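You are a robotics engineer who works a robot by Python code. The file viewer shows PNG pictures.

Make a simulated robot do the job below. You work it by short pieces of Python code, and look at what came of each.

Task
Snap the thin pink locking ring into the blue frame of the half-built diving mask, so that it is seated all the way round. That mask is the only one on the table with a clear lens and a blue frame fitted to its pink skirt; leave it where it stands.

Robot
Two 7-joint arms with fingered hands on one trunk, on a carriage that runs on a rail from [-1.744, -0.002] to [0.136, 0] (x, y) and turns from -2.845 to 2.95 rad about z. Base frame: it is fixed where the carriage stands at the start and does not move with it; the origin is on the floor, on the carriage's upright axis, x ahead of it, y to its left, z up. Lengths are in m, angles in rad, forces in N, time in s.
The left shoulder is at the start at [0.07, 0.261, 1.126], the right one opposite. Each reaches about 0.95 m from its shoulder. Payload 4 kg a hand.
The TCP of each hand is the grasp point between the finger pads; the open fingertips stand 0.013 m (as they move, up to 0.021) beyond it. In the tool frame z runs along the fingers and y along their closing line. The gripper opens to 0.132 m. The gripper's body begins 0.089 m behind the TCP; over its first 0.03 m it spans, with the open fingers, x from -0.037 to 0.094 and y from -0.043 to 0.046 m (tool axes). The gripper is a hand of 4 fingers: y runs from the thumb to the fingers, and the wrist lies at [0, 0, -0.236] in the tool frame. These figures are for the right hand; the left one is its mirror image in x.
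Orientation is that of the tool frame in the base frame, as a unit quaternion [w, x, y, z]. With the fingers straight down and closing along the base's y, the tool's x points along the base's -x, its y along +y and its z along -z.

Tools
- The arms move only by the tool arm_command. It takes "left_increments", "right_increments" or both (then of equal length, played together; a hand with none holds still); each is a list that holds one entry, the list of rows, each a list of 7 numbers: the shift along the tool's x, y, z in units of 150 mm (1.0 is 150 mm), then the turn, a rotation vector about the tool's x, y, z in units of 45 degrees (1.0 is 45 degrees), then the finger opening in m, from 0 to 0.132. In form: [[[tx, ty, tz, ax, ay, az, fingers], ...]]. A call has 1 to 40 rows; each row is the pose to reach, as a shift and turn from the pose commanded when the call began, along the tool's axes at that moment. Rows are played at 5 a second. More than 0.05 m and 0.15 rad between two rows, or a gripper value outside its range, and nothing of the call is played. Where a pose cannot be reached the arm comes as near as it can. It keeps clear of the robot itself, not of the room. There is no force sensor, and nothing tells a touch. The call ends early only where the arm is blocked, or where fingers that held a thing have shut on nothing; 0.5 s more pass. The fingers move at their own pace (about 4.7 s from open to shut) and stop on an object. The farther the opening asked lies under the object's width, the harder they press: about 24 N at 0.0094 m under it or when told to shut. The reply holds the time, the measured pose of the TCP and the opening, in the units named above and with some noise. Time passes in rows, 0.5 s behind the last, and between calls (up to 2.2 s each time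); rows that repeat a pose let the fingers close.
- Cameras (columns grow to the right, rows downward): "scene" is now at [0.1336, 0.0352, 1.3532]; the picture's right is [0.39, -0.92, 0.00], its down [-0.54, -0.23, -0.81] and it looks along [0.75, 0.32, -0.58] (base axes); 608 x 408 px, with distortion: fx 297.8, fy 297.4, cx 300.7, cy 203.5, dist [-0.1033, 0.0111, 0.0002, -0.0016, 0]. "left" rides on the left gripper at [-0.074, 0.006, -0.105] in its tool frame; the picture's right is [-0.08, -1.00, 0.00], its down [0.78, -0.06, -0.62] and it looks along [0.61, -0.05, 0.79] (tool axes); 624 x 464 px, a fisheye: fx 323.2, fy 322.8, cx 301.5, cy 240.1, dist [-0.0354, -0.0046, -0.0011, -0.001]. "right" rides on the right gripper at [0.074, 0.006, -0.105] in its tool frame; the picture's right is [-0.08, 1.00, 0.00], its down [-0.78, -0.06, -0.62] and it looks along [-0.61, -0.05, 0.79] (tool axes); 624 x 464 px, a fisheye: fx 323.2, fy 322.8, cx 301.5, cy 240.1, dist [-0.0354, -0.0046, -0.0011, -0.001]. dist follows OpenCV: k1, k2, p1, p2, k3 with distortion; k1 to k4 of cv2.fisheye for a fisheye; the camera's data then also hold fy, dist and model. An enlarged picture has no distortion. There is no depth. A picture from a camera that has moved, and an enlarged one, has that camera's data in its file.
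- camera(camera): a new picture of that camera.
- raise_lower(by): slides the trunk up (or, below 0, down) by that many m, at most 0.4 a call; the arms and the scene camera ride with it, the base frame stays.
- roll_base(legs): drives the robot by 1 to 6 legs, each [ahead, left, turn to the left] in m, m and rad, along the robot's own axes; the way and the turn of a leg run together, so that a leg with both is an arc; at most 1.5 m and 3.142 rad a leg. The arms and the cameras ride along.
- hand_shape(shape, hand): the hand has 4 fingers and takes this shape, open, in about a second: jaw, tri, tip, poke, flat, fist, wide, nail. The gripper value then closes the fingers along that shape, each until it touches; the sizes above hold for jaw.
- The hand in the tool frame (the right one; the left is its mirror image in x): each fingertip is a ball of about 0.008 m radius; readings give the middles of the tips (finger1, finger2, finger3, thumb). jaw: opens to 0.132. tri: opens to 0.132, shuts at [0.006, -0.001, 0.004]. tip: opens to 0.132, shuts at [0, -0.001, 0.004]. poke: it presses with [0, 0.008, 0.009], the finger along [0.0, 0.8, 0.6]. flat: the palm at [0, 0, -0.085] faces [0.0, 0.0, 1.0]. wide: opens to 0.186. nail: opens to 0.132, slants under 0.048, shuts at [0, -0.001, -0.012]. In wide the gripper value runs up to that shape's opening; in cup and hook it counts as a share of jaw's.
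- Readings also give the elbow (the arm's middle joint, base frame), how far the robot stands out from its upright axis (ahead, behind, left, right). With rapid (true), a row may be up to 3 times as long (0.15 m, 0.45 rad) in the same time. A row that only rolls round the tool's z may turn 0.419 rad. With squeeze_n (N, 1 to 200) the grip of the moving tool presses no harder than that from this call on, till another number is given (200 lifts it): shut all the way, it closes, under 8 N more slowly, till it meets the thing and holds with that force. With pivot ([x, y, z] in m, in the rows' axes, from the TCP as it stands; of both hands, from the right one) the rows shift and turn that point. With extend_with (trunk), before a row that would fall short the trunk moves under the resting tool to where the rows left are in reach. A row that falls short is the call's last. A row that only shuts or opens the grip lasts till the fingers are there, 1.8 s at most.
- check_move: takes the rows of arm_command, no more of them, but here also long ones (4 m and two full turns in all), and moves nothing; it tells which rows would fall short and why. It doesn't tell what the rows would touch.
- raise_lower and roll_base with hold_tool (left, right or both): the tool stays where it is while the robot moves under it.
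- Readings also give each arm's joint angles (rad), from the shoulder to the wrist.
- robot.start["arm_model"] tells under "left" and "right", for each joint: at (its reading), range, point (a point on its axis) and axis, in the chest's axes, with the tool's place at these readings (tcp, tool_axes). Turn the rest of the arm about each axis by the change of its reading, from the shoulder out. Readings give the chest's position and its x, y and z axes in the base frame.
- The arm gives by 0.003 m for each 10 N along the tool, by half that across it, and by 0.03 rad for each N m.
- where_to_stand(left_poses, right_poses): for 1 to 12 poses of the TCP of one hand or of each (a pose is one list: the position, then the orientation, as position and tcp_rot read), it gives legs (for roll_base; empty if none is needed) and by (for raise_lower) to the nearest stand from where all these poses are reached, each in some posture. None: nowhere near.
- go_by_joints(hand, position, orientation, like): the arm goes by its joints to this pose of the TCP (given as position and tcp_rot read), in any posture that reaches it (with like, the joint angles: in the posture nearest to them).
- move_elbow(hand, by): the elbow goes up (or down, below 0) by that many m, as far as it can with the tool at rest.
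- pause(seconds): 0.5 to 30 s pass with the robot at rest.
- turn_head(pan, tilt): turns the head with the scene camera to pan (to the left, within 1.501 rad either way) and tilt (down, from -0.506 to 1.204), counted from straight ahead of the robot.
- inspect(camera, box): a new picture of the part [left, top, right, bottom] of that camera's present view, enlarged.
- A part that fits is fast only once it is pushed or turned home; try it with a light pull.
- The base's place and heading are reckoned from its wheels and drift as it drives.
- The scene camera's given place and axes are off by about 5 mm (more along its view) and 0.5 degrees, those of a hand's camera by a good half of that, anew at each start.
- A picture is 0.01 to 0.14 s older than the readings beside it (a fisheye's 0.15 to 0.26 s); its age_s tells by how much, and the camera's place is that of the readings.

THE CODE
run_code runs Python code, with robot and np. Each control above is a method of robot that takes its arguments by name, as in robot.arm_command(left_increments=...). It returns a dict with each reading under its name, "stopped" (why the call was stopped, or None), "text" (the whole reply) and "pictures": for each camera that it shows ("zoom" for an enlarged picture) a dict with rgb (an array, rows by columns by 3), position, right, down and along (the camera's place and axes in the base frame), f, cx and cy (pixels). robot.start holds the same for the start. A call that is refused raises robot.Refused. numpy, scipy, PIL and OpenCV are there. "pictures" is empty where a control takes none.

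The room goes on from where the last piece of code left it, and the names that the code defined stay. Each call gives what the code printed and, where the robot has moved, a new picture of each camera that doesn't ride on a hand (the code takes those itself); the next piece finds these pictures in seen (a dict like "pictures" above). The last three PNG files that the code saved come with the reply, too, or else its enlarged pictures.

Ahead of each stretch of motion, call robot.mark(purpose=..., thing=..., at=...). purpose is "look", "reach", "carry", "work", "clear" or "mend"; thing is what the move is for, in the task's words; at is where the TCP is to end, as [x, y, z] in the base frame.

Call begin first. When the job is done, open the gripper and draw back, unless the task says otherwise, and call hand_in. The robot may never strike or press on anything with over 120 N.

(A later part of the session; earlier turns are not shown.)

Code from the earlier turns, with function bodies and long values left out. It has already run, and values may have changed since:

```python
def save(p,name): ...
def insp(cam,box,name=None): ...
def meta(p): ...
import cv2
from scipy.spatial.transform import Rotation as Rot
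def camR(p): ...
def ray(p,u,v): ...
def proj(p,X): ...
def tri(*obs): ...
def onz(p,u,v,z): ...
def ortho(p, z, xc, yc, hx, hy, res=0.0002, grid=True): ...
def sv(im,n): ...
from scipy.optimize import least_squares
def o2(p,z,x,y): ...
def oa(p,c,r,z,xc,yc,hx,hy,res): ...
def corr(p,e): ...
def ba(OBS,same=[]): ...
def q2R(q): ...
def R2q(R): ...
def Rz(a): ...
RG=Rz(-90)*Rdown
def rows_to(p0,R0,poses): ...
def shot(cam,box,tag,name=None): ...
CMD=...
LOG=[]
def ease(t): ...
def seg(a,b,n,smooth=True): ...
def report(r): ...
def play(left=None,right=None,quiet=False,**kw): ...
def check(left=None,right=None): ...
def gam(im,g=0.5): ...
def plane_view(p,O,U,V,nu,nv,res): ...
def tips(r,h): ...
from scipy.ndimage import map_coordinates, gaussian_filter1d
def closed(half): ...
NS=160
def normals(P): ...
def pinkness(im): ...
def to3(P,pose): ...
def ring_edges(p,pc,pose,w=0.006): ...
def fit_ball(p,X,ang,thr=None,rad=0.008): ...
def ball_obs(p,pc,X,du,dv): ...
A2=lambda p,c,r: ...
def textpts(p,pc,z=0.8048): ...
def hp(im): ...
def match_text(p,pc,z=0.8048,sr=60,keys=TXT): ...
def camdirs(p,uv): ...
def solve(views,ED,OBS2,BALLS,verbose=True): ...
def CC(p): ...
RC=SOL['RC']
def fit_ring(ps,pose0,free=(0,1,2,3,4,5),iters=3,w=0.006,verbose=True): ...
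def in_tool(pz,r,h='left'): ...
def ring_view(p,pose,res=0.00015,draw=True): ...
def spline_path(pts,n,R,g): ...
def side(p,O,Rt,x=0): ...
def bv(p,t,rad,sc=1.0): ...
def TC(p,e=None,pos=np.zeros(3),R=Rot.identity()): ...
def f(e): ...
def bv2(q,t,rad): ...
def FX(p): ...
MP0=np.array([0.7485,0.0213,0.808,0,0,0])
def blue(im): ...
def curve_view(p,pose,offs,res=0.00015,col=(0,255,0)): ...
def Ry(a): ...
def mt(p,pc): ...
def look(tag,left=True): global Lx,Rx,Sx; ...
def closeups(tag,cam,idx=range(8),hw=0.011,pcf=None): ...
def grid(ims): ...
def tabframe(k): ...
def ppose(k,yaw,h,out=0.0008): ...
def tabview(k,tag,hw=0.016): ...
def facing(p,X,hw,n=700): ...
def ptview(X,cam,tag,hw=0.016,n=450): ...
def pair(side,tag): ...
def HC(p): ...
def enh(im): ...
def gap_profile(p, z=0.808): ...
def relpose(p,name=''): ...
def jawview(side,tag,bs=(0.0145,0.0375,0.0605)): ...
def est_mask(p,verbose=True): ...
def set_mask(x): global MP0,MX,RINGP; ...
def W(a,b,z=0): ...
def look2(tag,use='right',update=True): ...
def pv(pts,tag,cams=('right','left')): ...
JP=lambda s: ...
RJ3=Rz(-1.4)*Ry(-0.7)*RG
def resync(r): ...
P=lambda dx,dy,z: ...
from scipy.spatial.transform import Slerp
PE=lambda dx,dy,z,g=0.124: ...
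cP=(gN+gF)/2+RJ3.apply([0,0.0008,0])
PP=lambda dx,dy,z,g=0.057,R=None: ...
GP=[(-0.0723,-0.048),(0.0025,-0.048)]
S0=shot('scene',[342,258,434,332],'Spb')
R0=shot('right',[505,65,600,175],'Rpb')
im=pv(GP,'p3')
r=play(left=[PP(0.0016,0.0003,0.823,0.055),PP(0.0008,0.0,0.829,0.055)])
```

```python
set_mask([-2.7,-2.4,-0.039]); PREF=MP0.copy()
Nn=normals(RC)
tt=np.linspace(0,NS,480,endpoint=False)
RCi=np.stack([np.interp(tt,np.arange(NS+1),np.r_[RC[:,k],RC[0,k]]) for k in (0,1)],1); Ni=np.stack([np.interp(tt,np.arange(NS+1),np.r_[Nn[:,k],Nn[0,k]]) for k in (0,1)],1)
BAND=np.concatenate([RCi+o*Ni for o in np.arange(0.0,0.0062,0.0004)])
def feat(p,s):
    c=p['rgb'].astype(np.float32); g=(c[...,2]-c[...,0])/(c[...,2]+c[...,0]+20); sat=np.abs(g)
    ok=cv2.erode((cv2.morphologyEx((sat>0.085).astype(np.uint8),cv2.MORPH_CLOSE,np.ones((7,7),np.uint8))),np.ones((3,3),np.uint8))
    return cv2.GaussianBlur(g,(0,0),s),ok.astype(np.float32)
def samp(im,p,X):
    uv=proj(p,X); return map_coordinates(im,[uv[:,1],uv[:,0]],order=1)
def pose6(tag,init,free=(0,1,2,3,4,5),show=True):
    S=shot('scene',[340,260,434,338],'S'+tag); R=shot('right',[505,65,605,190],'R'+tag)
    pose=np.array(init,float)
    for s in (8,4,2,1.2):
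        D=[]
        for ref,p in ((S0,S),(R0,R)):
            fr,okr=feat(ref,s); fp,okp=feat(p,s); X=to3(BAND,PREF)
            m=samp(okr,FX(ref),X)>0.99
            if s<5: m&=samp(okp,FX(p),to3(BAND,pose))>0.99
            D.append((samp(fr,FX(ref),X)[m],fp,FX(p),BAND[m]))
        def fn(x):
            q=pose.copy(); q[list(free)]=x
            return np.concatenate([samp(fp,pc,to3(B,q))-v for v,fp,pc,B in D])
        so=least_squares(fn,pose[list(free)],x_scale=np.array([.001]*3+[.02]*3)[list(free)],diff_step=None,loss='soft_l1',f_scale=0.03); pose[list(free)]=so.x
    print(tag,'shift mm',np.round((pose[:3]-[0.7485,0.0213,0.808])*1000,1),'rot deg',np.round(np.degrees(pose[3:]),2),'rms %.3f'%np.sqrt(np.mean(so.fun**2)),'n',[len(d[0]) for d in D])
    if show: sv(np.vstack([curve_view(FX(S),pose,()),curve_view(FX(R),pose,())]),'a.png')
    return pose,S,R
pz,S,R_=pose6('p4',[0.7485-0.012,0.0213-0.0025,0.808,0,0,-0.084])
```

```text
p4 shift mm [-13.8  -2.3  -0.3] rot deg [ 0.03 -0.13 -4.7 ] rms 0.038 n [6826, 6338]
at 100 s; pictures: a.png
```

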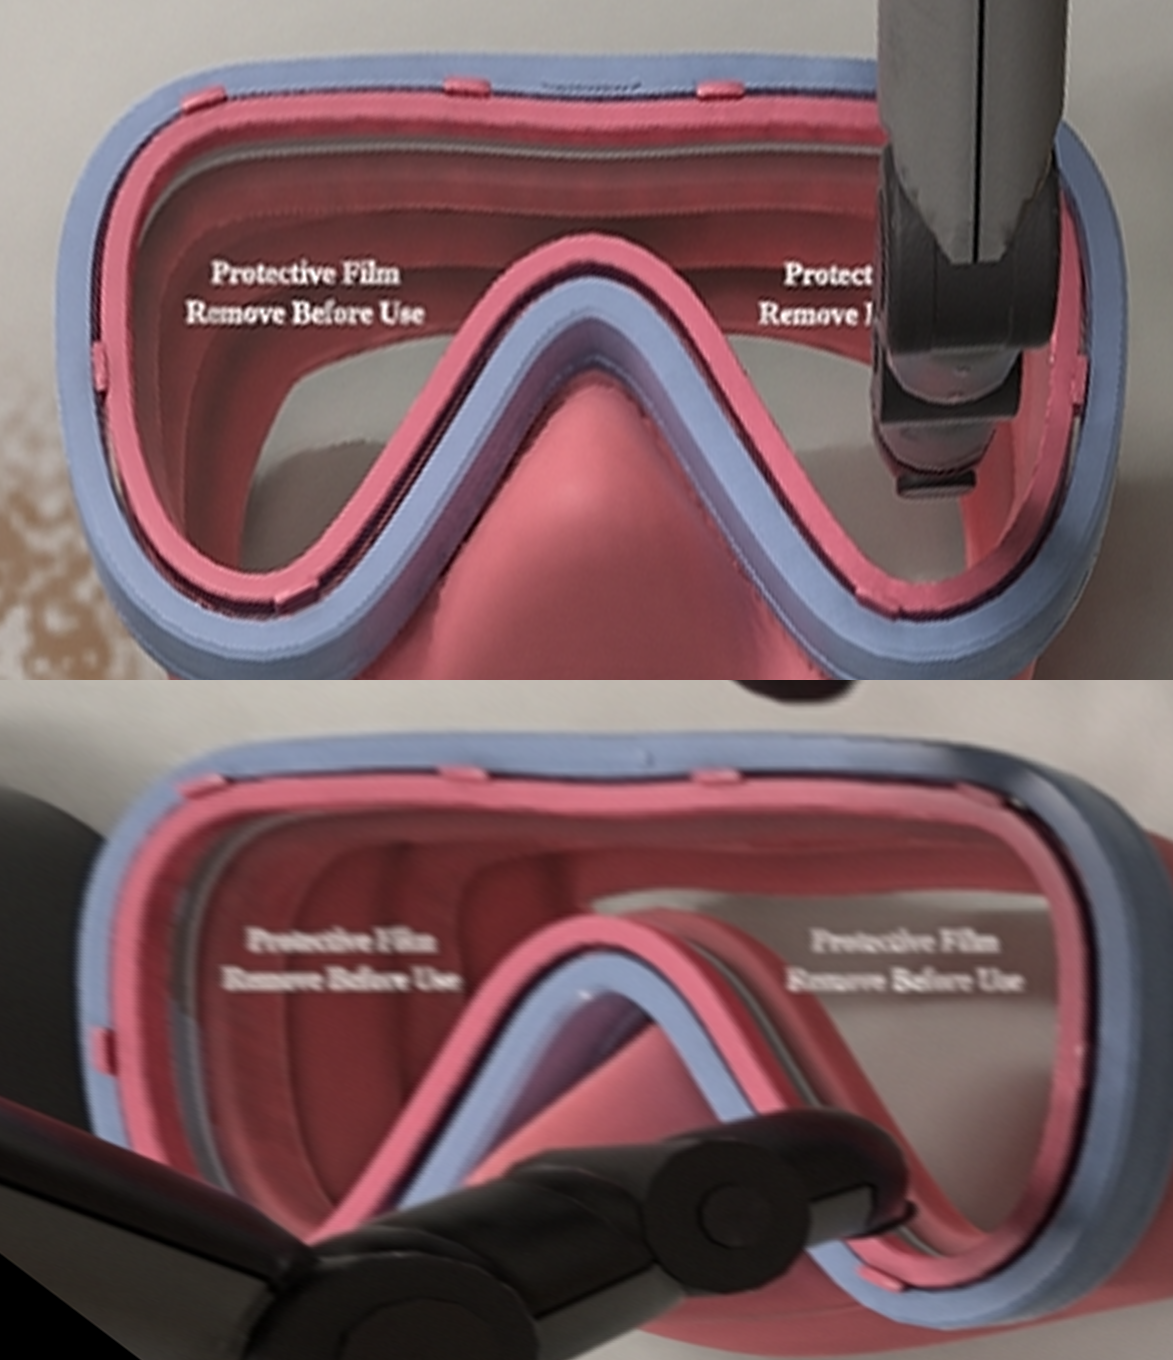

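```python
for i in (5,6,7,8,9,10,11):
    rr,c=LOG[i]; print(i,rr['left_position'],np.round(c['left'][0],4),rr['left_opening'],np.round(np.degrees((c['left'][1]*RG.inv()).as_rotvec()),2))
set_mask([-13.9,-2.3,np.radians(-4.7)])
CMD['left'][0]=CMD['left'][0]+np.array([0.0003,-0.0012,0.0003])
cB=W(-0.0078,0); print(cB)
robot.mark(purpose='reach',thing='thin pink locking ring',at=[float(cB[0]),float(cB[1]),0.812])
r=play(left=[(np.array([0.712,-0.028,0.836]),RJ3,0.055),(np.array([0.713,-0.026,0.843]),RJ3,0.055)])
rh=robot.hand_shape(shape='nail',hand='left'); CMD['left'][2]=0.132
print(rh['left_position'],rh['left_fingertips'])
```

```text
5 [0.7641, 0.2219, 0.7946] [0.7642 0.2221 0.7932] 0.0165 [0. 0. 0.]
6 [0.766, 0.2209, 0.8078] [0.7642 0.2221 0.8092] 0.0154 [0. 0. 0.]
7 [0.7415, 0.021, 0.816] [0.7409 0.0218 0.817 ] 0.0154 [ 0.    0.   -0.38]
8 [0.741, 0.0211, 0.8065] [0.7408 0.0218 0.8073] 0.0154 [-0.02  5.   -0.38]
9 [0.7421, 0.0209, 0.8078] [0.7407 0.0207 0.8073] 0.0154 [-0.02  5.   -0.38]
10 [0.7399, 0.0203, 0.8066] [0.7407 0.0204 0.8069] 0.0187 [-0.02  5.   -0.38]
11 [0.74, 0.0203, 0.8068] [0.7407 0.0204 0.8077] 0.025 [-0.02  5.   -0.38]
[0.72712623 0.01963912 0.808     ]
left pos [ 0.7121 -0.0247  0.8424] meas-cmd mm [-0.9  1.3 -0.6] rot err [0.0001 0.0009 0.0046] open 0.0552
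right pos [ 0.7362 -0.2292  0.9073] meas-cmd mm [2.7 0.1 0.1] rot err [0.     0.     0.0009] open 0.1319
stopped None t 100.5 chest [0.1312, -0.0013, 1.1251]
[0.712, -0.0247, 0.8426] [[-0.0234, 0.102, -0.0113], [0.0002, 0.0738, 0.0049], [0.0234, 0.1021, -0.0124], [0.0002, -0.0712, 0.0051]]
at 101 s; pictures: scene
```

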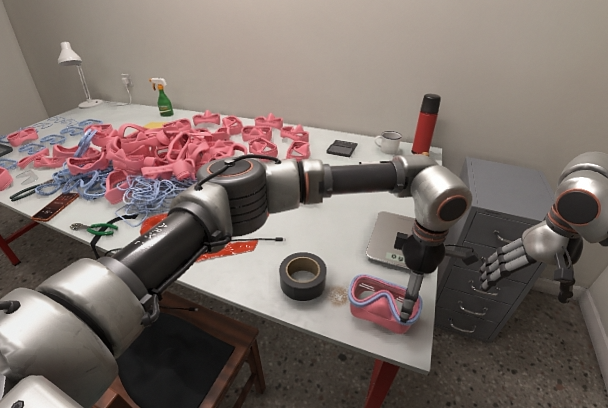

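```python
RB=Rz(-5.0)*Ry(-2.0)*RG
p0=CMD['left'][0].copy(); sl=Slerp([0,1],Rot.concatenate([RJ3,RB]))
sm=lambda t:(lambda u:u*u*(3-2*u))(min(1,max(0,t)))
rows=[]; n=22
for i in range(1,n+1):
    u=sm(i/18); p=p0+(cB-p0)*u
    p[2]=0.843+0.005*sm(i/8)-(0.848-0.8125)*sm((i-14)/8)
    rows.append((p,sl(u),max(0.0225,0.132-i*0.0062)))
r=play(left=rows,squeeze_n=10)
print(r['left_fingertips'])
BP=[(-0.0225,0),(0.002,0)]
im=pv(BP,'b0'); sv(im,'t.png')
sv(np.hstack([ptview(W(-0.03,0,0.01),c_,'b0',hw=0.045,n=600) for c_ in ('right','left')]),'t2.png')
```

```text
left pos [0.7272 0.0201 0.8148] meas-cmd mm [0.1 0.5 2.3] rot err [-0.004   0.0039  0.0009] open 0.023
right pos [ 0.7363 -0.2291  0.9073] meas-cmd mm [2.8 0.2 0.1] rot err [0.     0.     0.0009] open 0.1319
stopped None t 106.4 chest [0.1312, -0.0013, 1.1251]
[[-0.0239, 0.0977, -0.0082], [0.0009, 0.0191, -0.0111], [0.0235, 0.1031, -0.0127], [-0.0002, -0.0217, -0.0128]]
at 106 s; pictures: scene, t.png, t2.png
```

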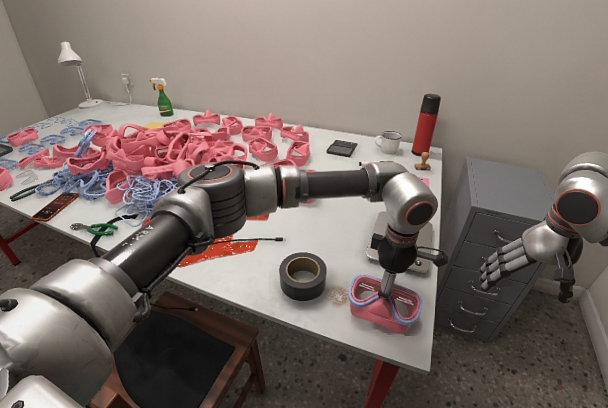

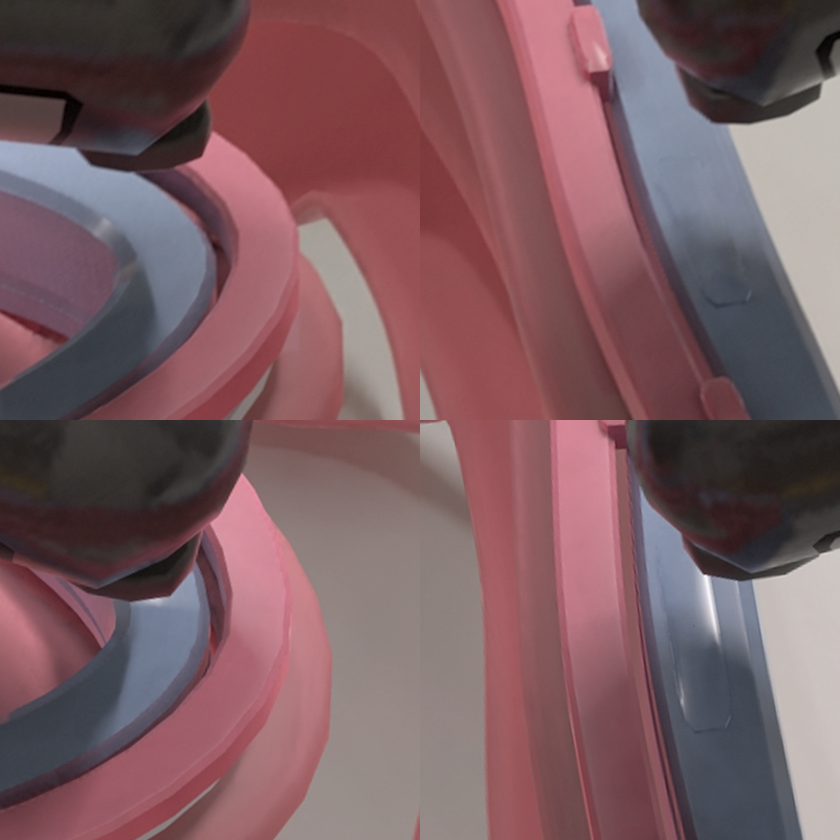

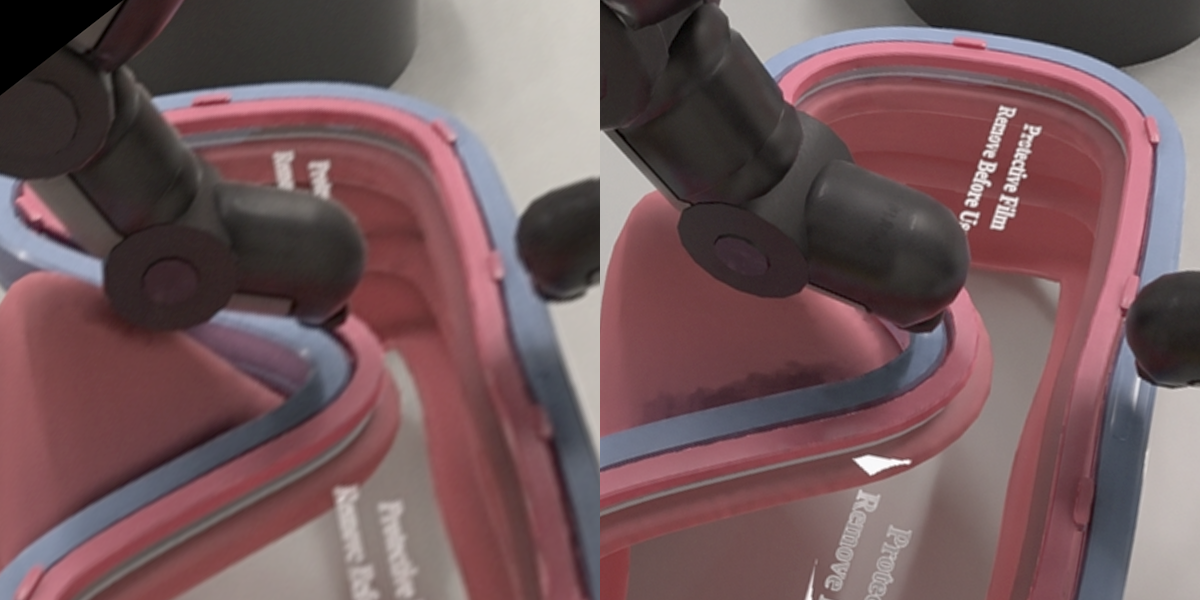

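```python
pz2,S,R_=pose6('b0',pz)
sv(np.hstack([ptview(W(-0.05,0,0.015),c_,'b0',hw=0.025,n=600) for c_ in ('right','scene')]),'t2.png')
```

```text
b0 shift mm [-13.8  -2.3  -0.1] rot deg [-0.09 -0.2  -4.72] rms 0.049 n [5557, 6735]
at 106 s; pictures: a.png, t2.png
```

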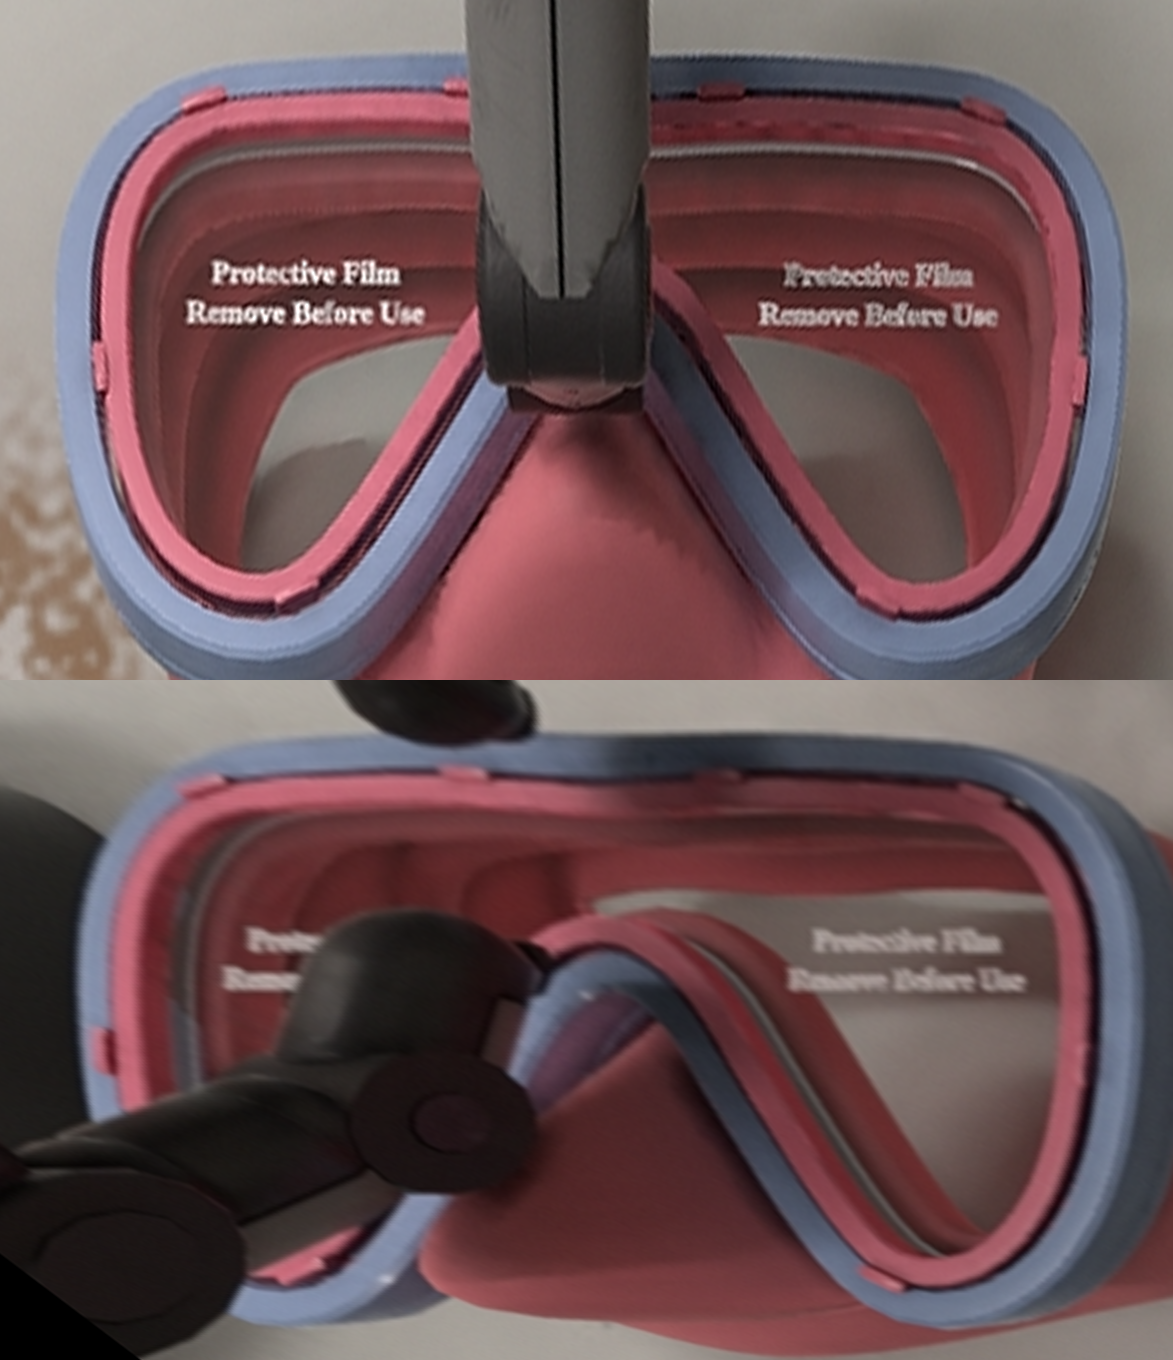

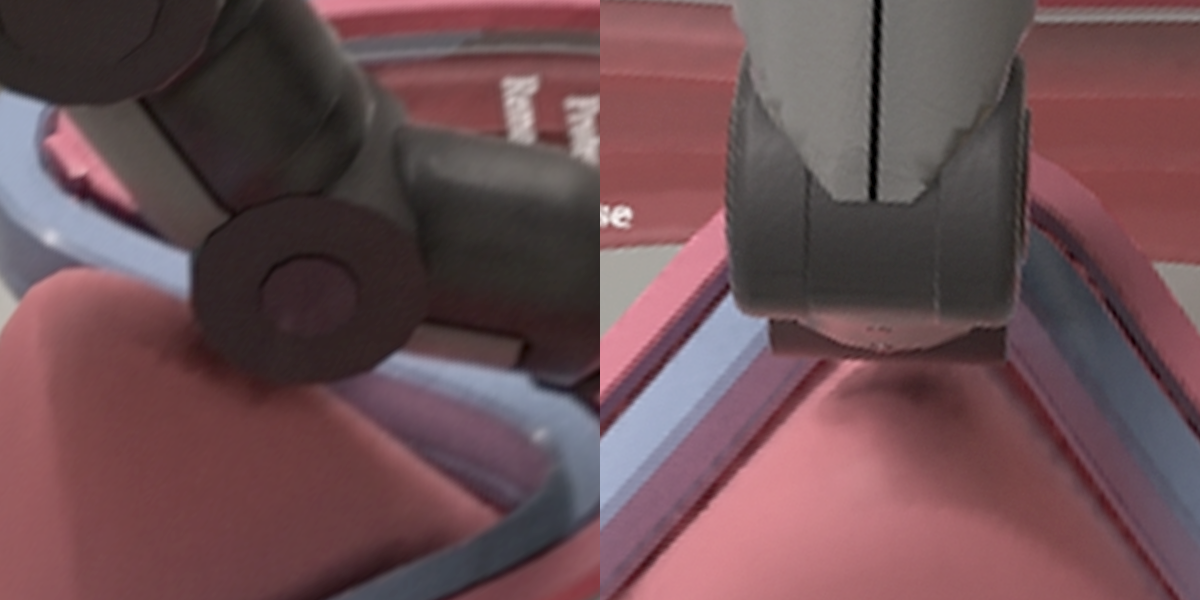

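```python
def sideview(p,b,a0=-0.08,a1=0.025,z1=0.04,z0=-0.012,res=0.0001):
    ea=W(1,0)-W(0,0)
    im=gam(plane_view(p,W(a0,b,z1),ea,np.array([0,0,-1.]),int((a1-a0)/res),int((z1-z0)/res),res),0.7).copy(); ov=im.copy()
    for a in np.arange(np.ceil(a0*100),a1*100):
        c=int((a/100-a0)/res); cv2.line(ov,(c,0),(c,im.shape[0]),(0,255,255),1); [cv2.putText(x,'%d'%(a*10),(c+2,12),0,0.4,(255,255,0),1) for x in (im,ov)]
    for z in np.arange(np.ceil(z0*100),z1*100):
        c=int((z1-z/100)/res); cv2.line(ov,(0,c),(im.shape[1],c),(0,255,255),1); [cv2.putText(x,'%d'%(z*10),(2,c-2),0,0.4,(255,255,0),1) for x in (im,ov)]
    return cv2.addWeighted(im,0.7,ov,0.3,0)
def boxshot(cam,pts,tag):
    full=shot(cam,None,tag); pcf=HC if cam=='left' else FX
    uv=proj(pcf(full),pts);lo=np.floor(uv.min(0));hi=np.ceil(uv.max(0));H_,W_=full['rgb'].shape[:2]
    return pcf(shot(cam,[int(max(0,lo[0])),int(max(0,lo[1])),int(min(W_,hi[0])),int(min(H_,hi[1]))],tag))
pts=[W(a,0,z) for a in (-0.08,0.025) for z in (-0.012,0.04)]
pr=boxshot('right',pts,'b0'); pl=boxshot('left',pts,'b0')
sv(np.vstack([sideview(pr,0),sideview(pl,0)]),'t.png'); sv(np.vstack([sideview(pr,-0.0105),sideview(pl,-0.0105)]),'t2.png')
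sv(sideview(FX(R_),0),'t3.png')
```

```text
at 106 s; pictures: t.png, t2.png, t3.png
```

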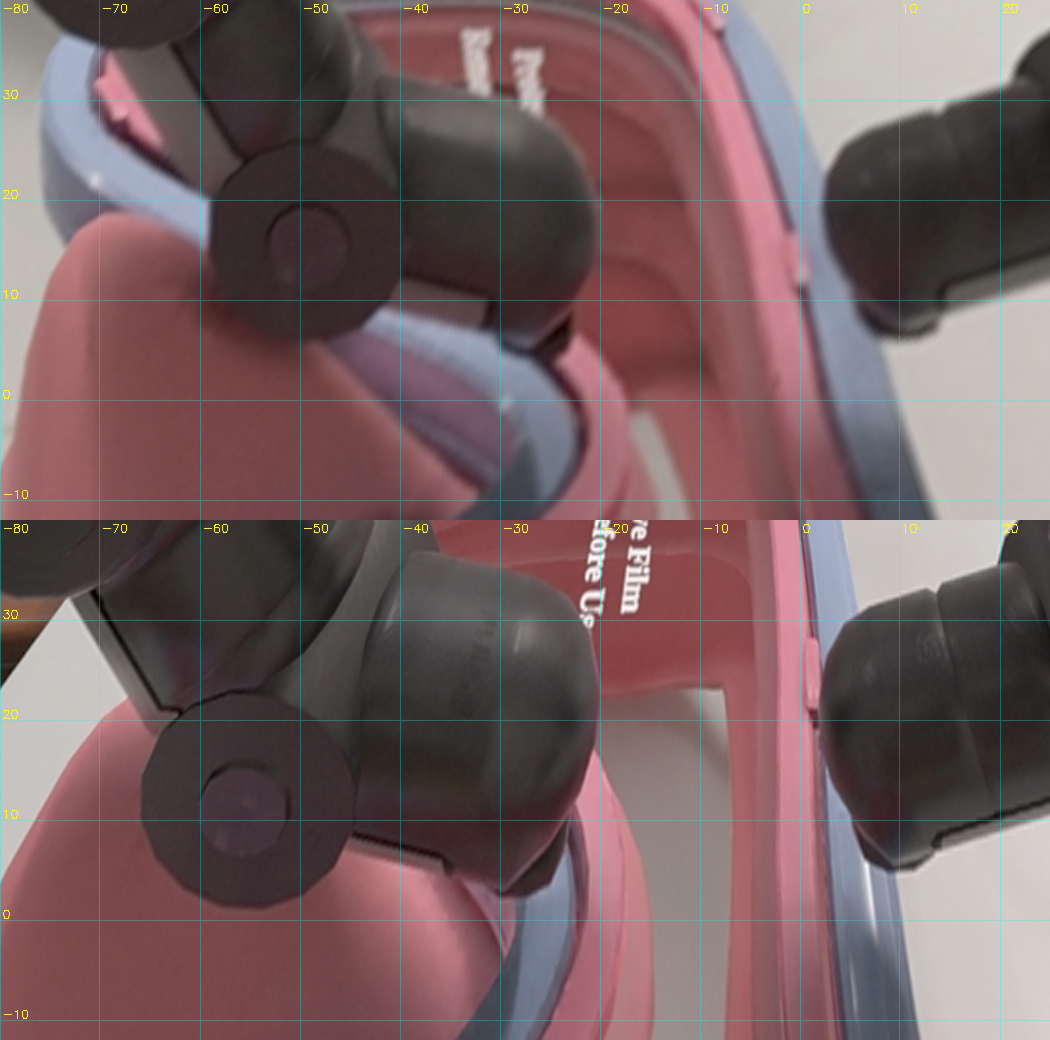

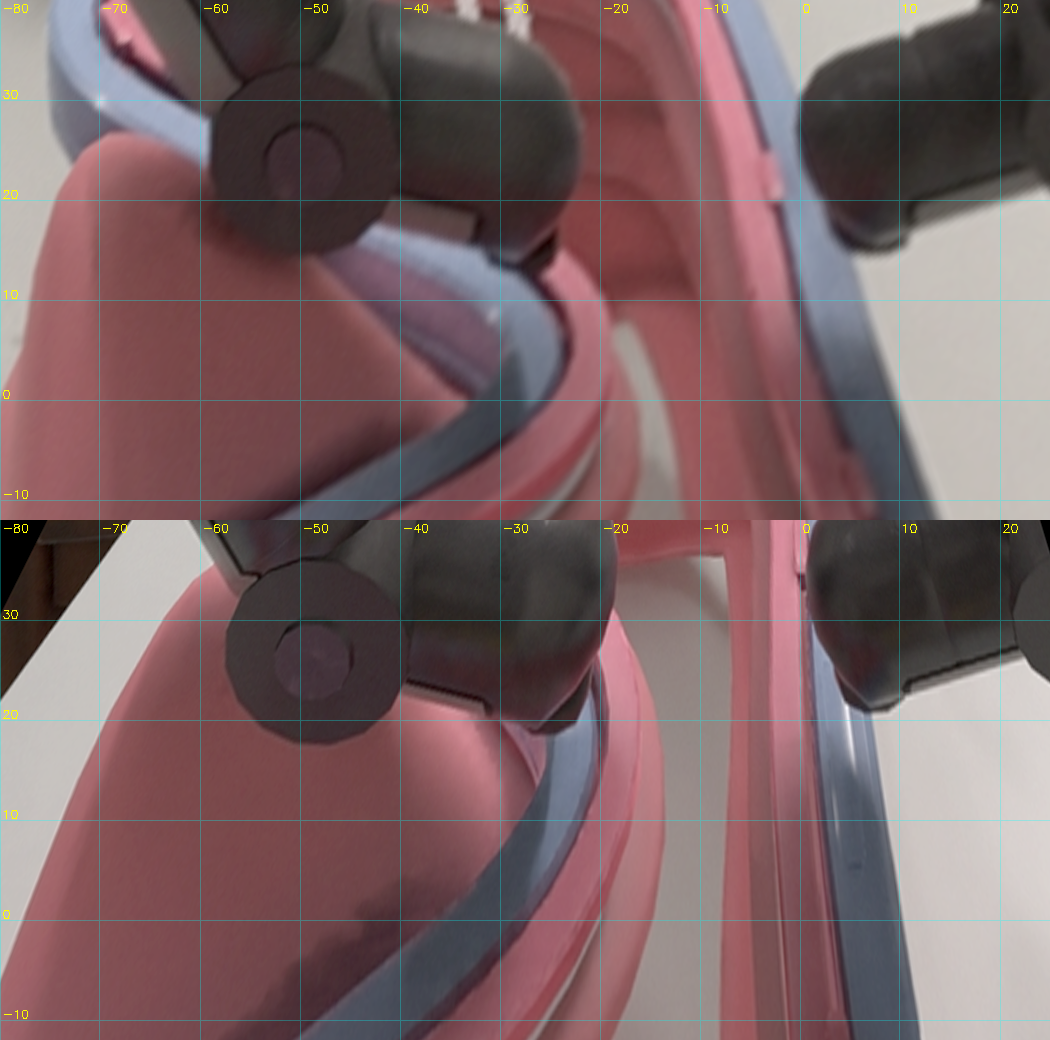

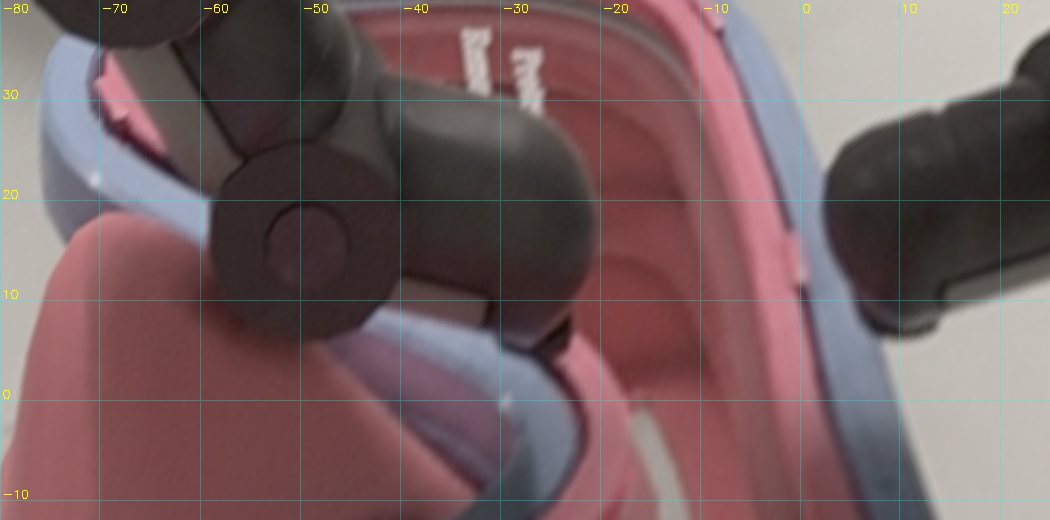

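```python
RB2=Rz(-5.0)*Ry(1.5)*RG
PB=lambda da,z,g=0.0225,db=0:(W(-0.0078+da,db,z-0.808),RB2,g)
robot.mark(purpose='reach',thing='thin pink locking ring',at=[float(v) for v in PB(-0.0012,0.8062)[0]])
r=play(left=[PB(-0.0008,0.8095),PB(-0.0012,0.8068)])
print(r['left_fingertips'])
def side2(tag):
    pts=[W(a,0,z) for a in (-0.07,0.02) for z in (-0.012,0.03)]
    sv(np.vstack([sideview(boxshot(c_,pts,tag),0,a0=-0.07,a1=0.02,z1=0.03,res=0.00008) for c_ in ('right','left')]),'t2.png')
im=pv(BP,'b1'); sv(im,'t.png'); side2('b1')
pz2,S,R_=pose6('b1',pz,show=False)
```

```text
left pos [0.7255 0.0208 0.8072] meas-cmd mm [-0.4  1.1  0.4] rot err [-0.0012 -0.0006 -0.0047] open 0.023
right pos [ 0.7361 -0.2291  0.9075] meas-cmd mm [2.6 0.2 0.3] rot err [0.     0.     0.0009] open 0.1319
stopped None t 107.3 chest [0.131, -0.0012, 1.1251]
[[-0.023, 0.098, -0.0088], [0.0009, 0.0191, -0.0111], [0.0229, 0.1032, -0.0116], [-0.0004, -0.0215, -0.0123]]
b1 shift mm [-15.4  -2.1   0.8] rot deg [-0.15 -1.72 -4.69] rms 0.058 n [5702, 6821]
at 107 s; pictures: scene, t.png, t2.png
```

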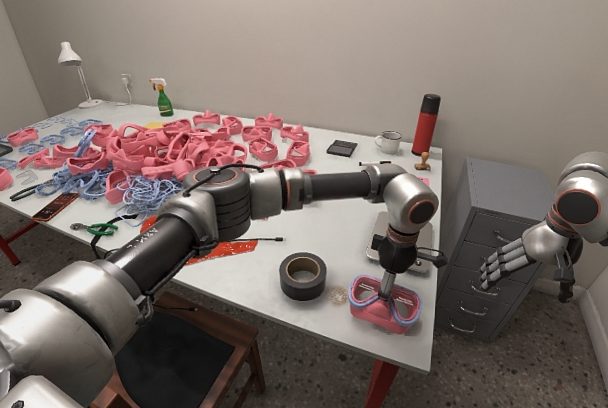

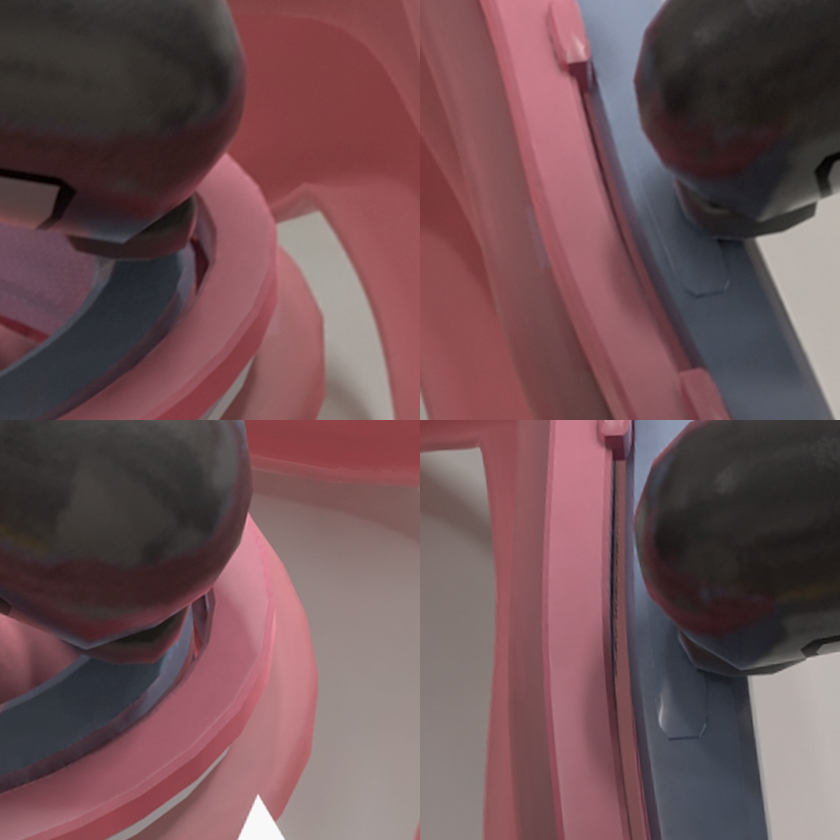

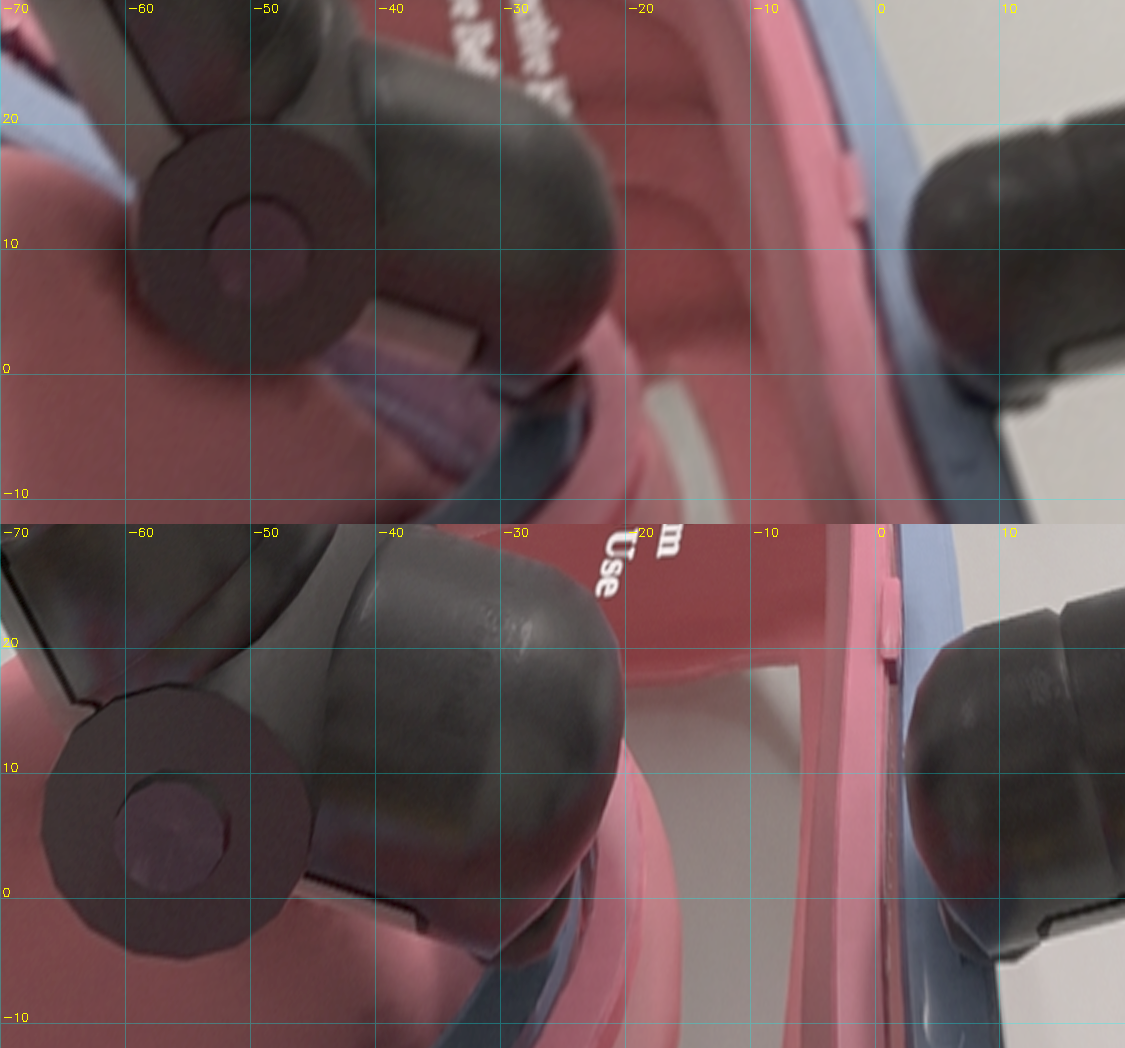

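```python
gN=W(-0.0723,-0.048); gF=W(0.0025,-0.048)
RN=Rz(-4.9)*Ry(-0.9)*RG
cN=(gN+gF)/2+RN.apply([0,0.0018,0]); print(cN)
robot.mark(purpose='reach',thing='thin pink locking ring',at=[float(cN[0]),float(cN[1]),0.822])
p0=CMD['left'][0].copy(); sl=Slerp([0,1],Rot.concatenate([RB2,RN]))
rows=[]; n=14
for i in range(1,n+1):
    p=p0.copy(); p[1]+= (cN[1]-p0[1])*sm((i-1.5)/8); p[0]+=(cN[0]-p0[0])*sm((i-4)/8)
    p[2]=p0[2]+(0.836-p0[2])*np.sin(min(1,i/5)*np.pi/2)-(0.836-0.826)*sm((i-9)/5)
    rows.append((p,sl(sm(i/12)),min(0.074,0.0225+max(0,i-2)*0.006)))
r=play(left=rows)
print(r['left_fingertips'])
pz2,S,R_=pose6('n0',pz,show=False)
im=pv(GP,'n0'); sv(im,'t.png')
def side3(tag,b=-0.048):
    ims=[]
    for c_ in ('right','left'):
        row=[]
        for a0 in (-0.092,-0.018):
            pts=[W(a,b,z) for a in (a0,a0+0.04) for z in (-0.008,0.028)]
            row.append(sideview(boxshot(c_,pts,tag),b,a0=a0,a1=a0+0.04,z1=0.028,z0=-0.008,res=0.00006)[:595,:660])
        ims.append(np.hstack(row))
    sv(np.vstack(ims),'t2.png')
side3('n0')
```

```text
[ 0.69797751 -0.02613267  0.80802827]
left pos [ 0.6977 -0.0247  0.8261] meas-cmd mm [-0.3  1.4  0.1] rot err [-0.0005  0.0058  0.0006] open 0.0744
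right pos [ 0.7362 -0.2292  0.9073] meas-cmd mm [2.7 0.1 0.1] rot err [0.     0.     0.0009] open 0.1319
stopped None t 110.6 chest [0.1311, -0.0013, 1.1251]
[[-0.0228, 0.1017, -0.0118], [0.0009, 0.0451, 0.0049], [0.0229, 0.1032, -0.0116], [-0.0004, -0.0458, 0.0045]]
n0 shift mm [-13.8  -2.3  -0.2] rot deg [ 0.   -0.11 -4.68] rms 0.052 n [6638, 6560]
at 111 s; pictures: scene, t.png, t2.png
```

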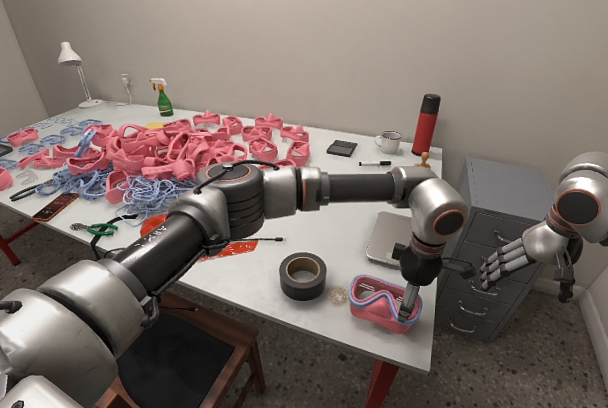

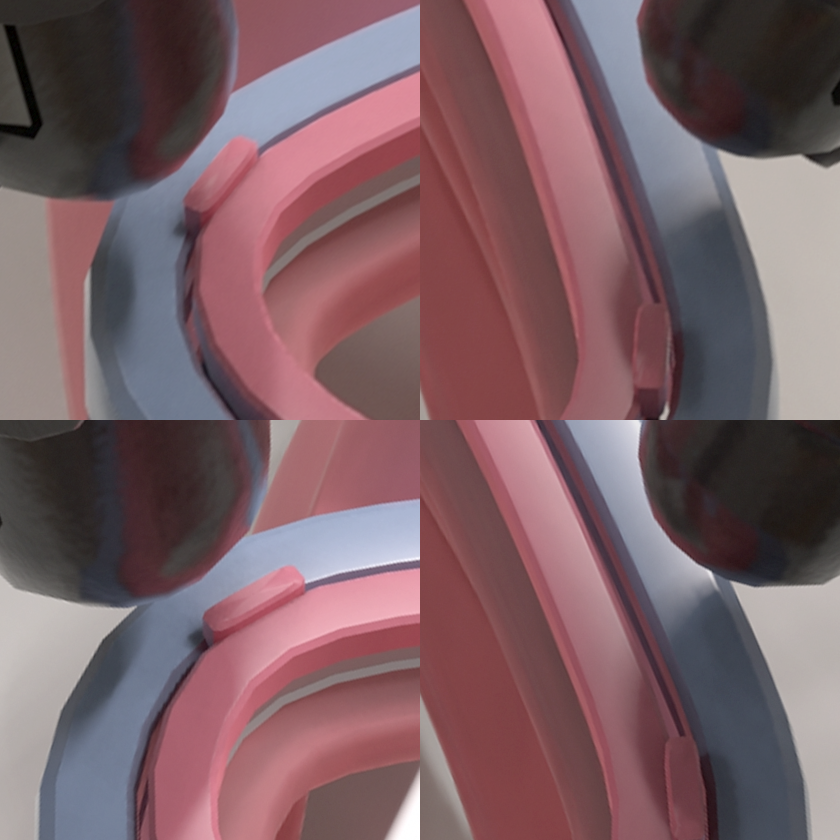

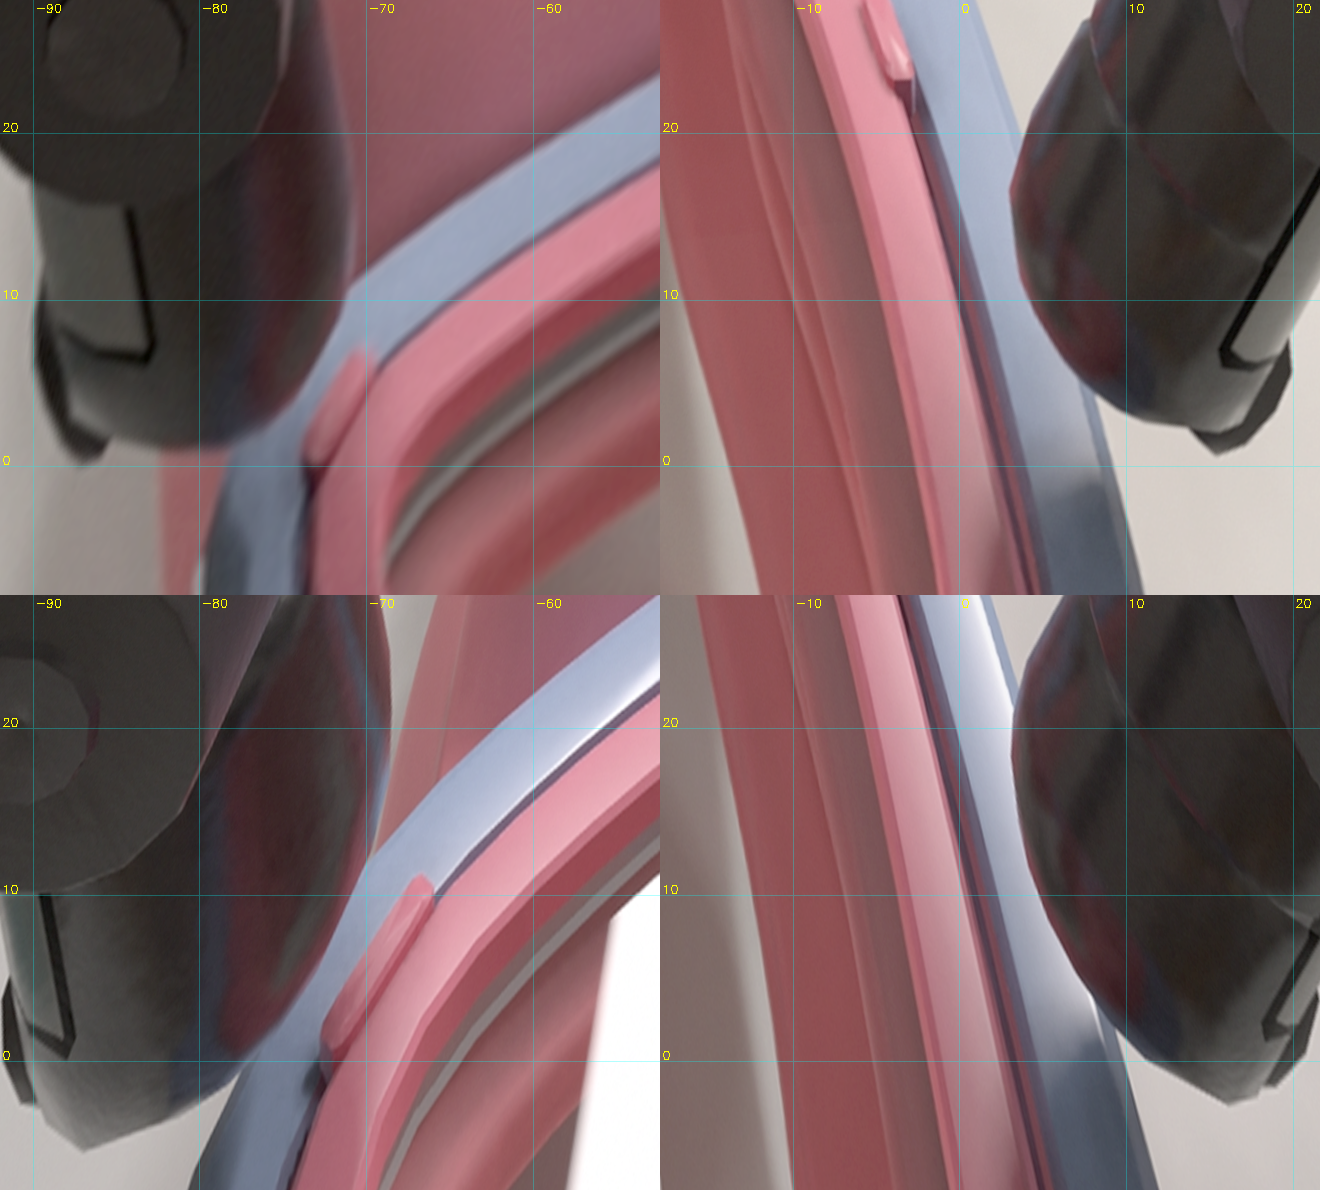

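```python
PN=lambda da,db,z,g:(np.array([cN[0]+da,cN[1]+db,z]),RN,g)
r=play(left=[PN(0.0003,-0.0005,0.8258,0.068),PN(0.0006,-0.001,0.8254,0.061),PN(0.0008,-0.0015,0.825,0.055),PN(0.0008,-0.0015,0.8247,0.055)])
print(r['left_fingertips'])
im=pv(GP,'n1'); sv(im,'t.png'); side3('n1')
```

```text
left pos [ 0.6984 -0.0262  0.8259] meas-cmd mm [-0.4  1.4  1.2] rot err [-0.0005  0.0058  0.0006] open 0.0548
right pos [ 0.7362 -0.2292  0.9073] meas-cmd mm [2.7 0.1 0.1] rot err [0.     0.     0.0009] open 0.1319
stopped None t 113.2 chest [0.1311, -0.0013, 1.1251]
[[-0.0228, 0.1017, -0.0118], [-0.0005, 0.035, -0.0065], [0.0226, 0.1018, -0.0118], [-0.0006, -0.0368, -0.0077]]
at 113 s; pictures: scene, t.png, t2.png
```

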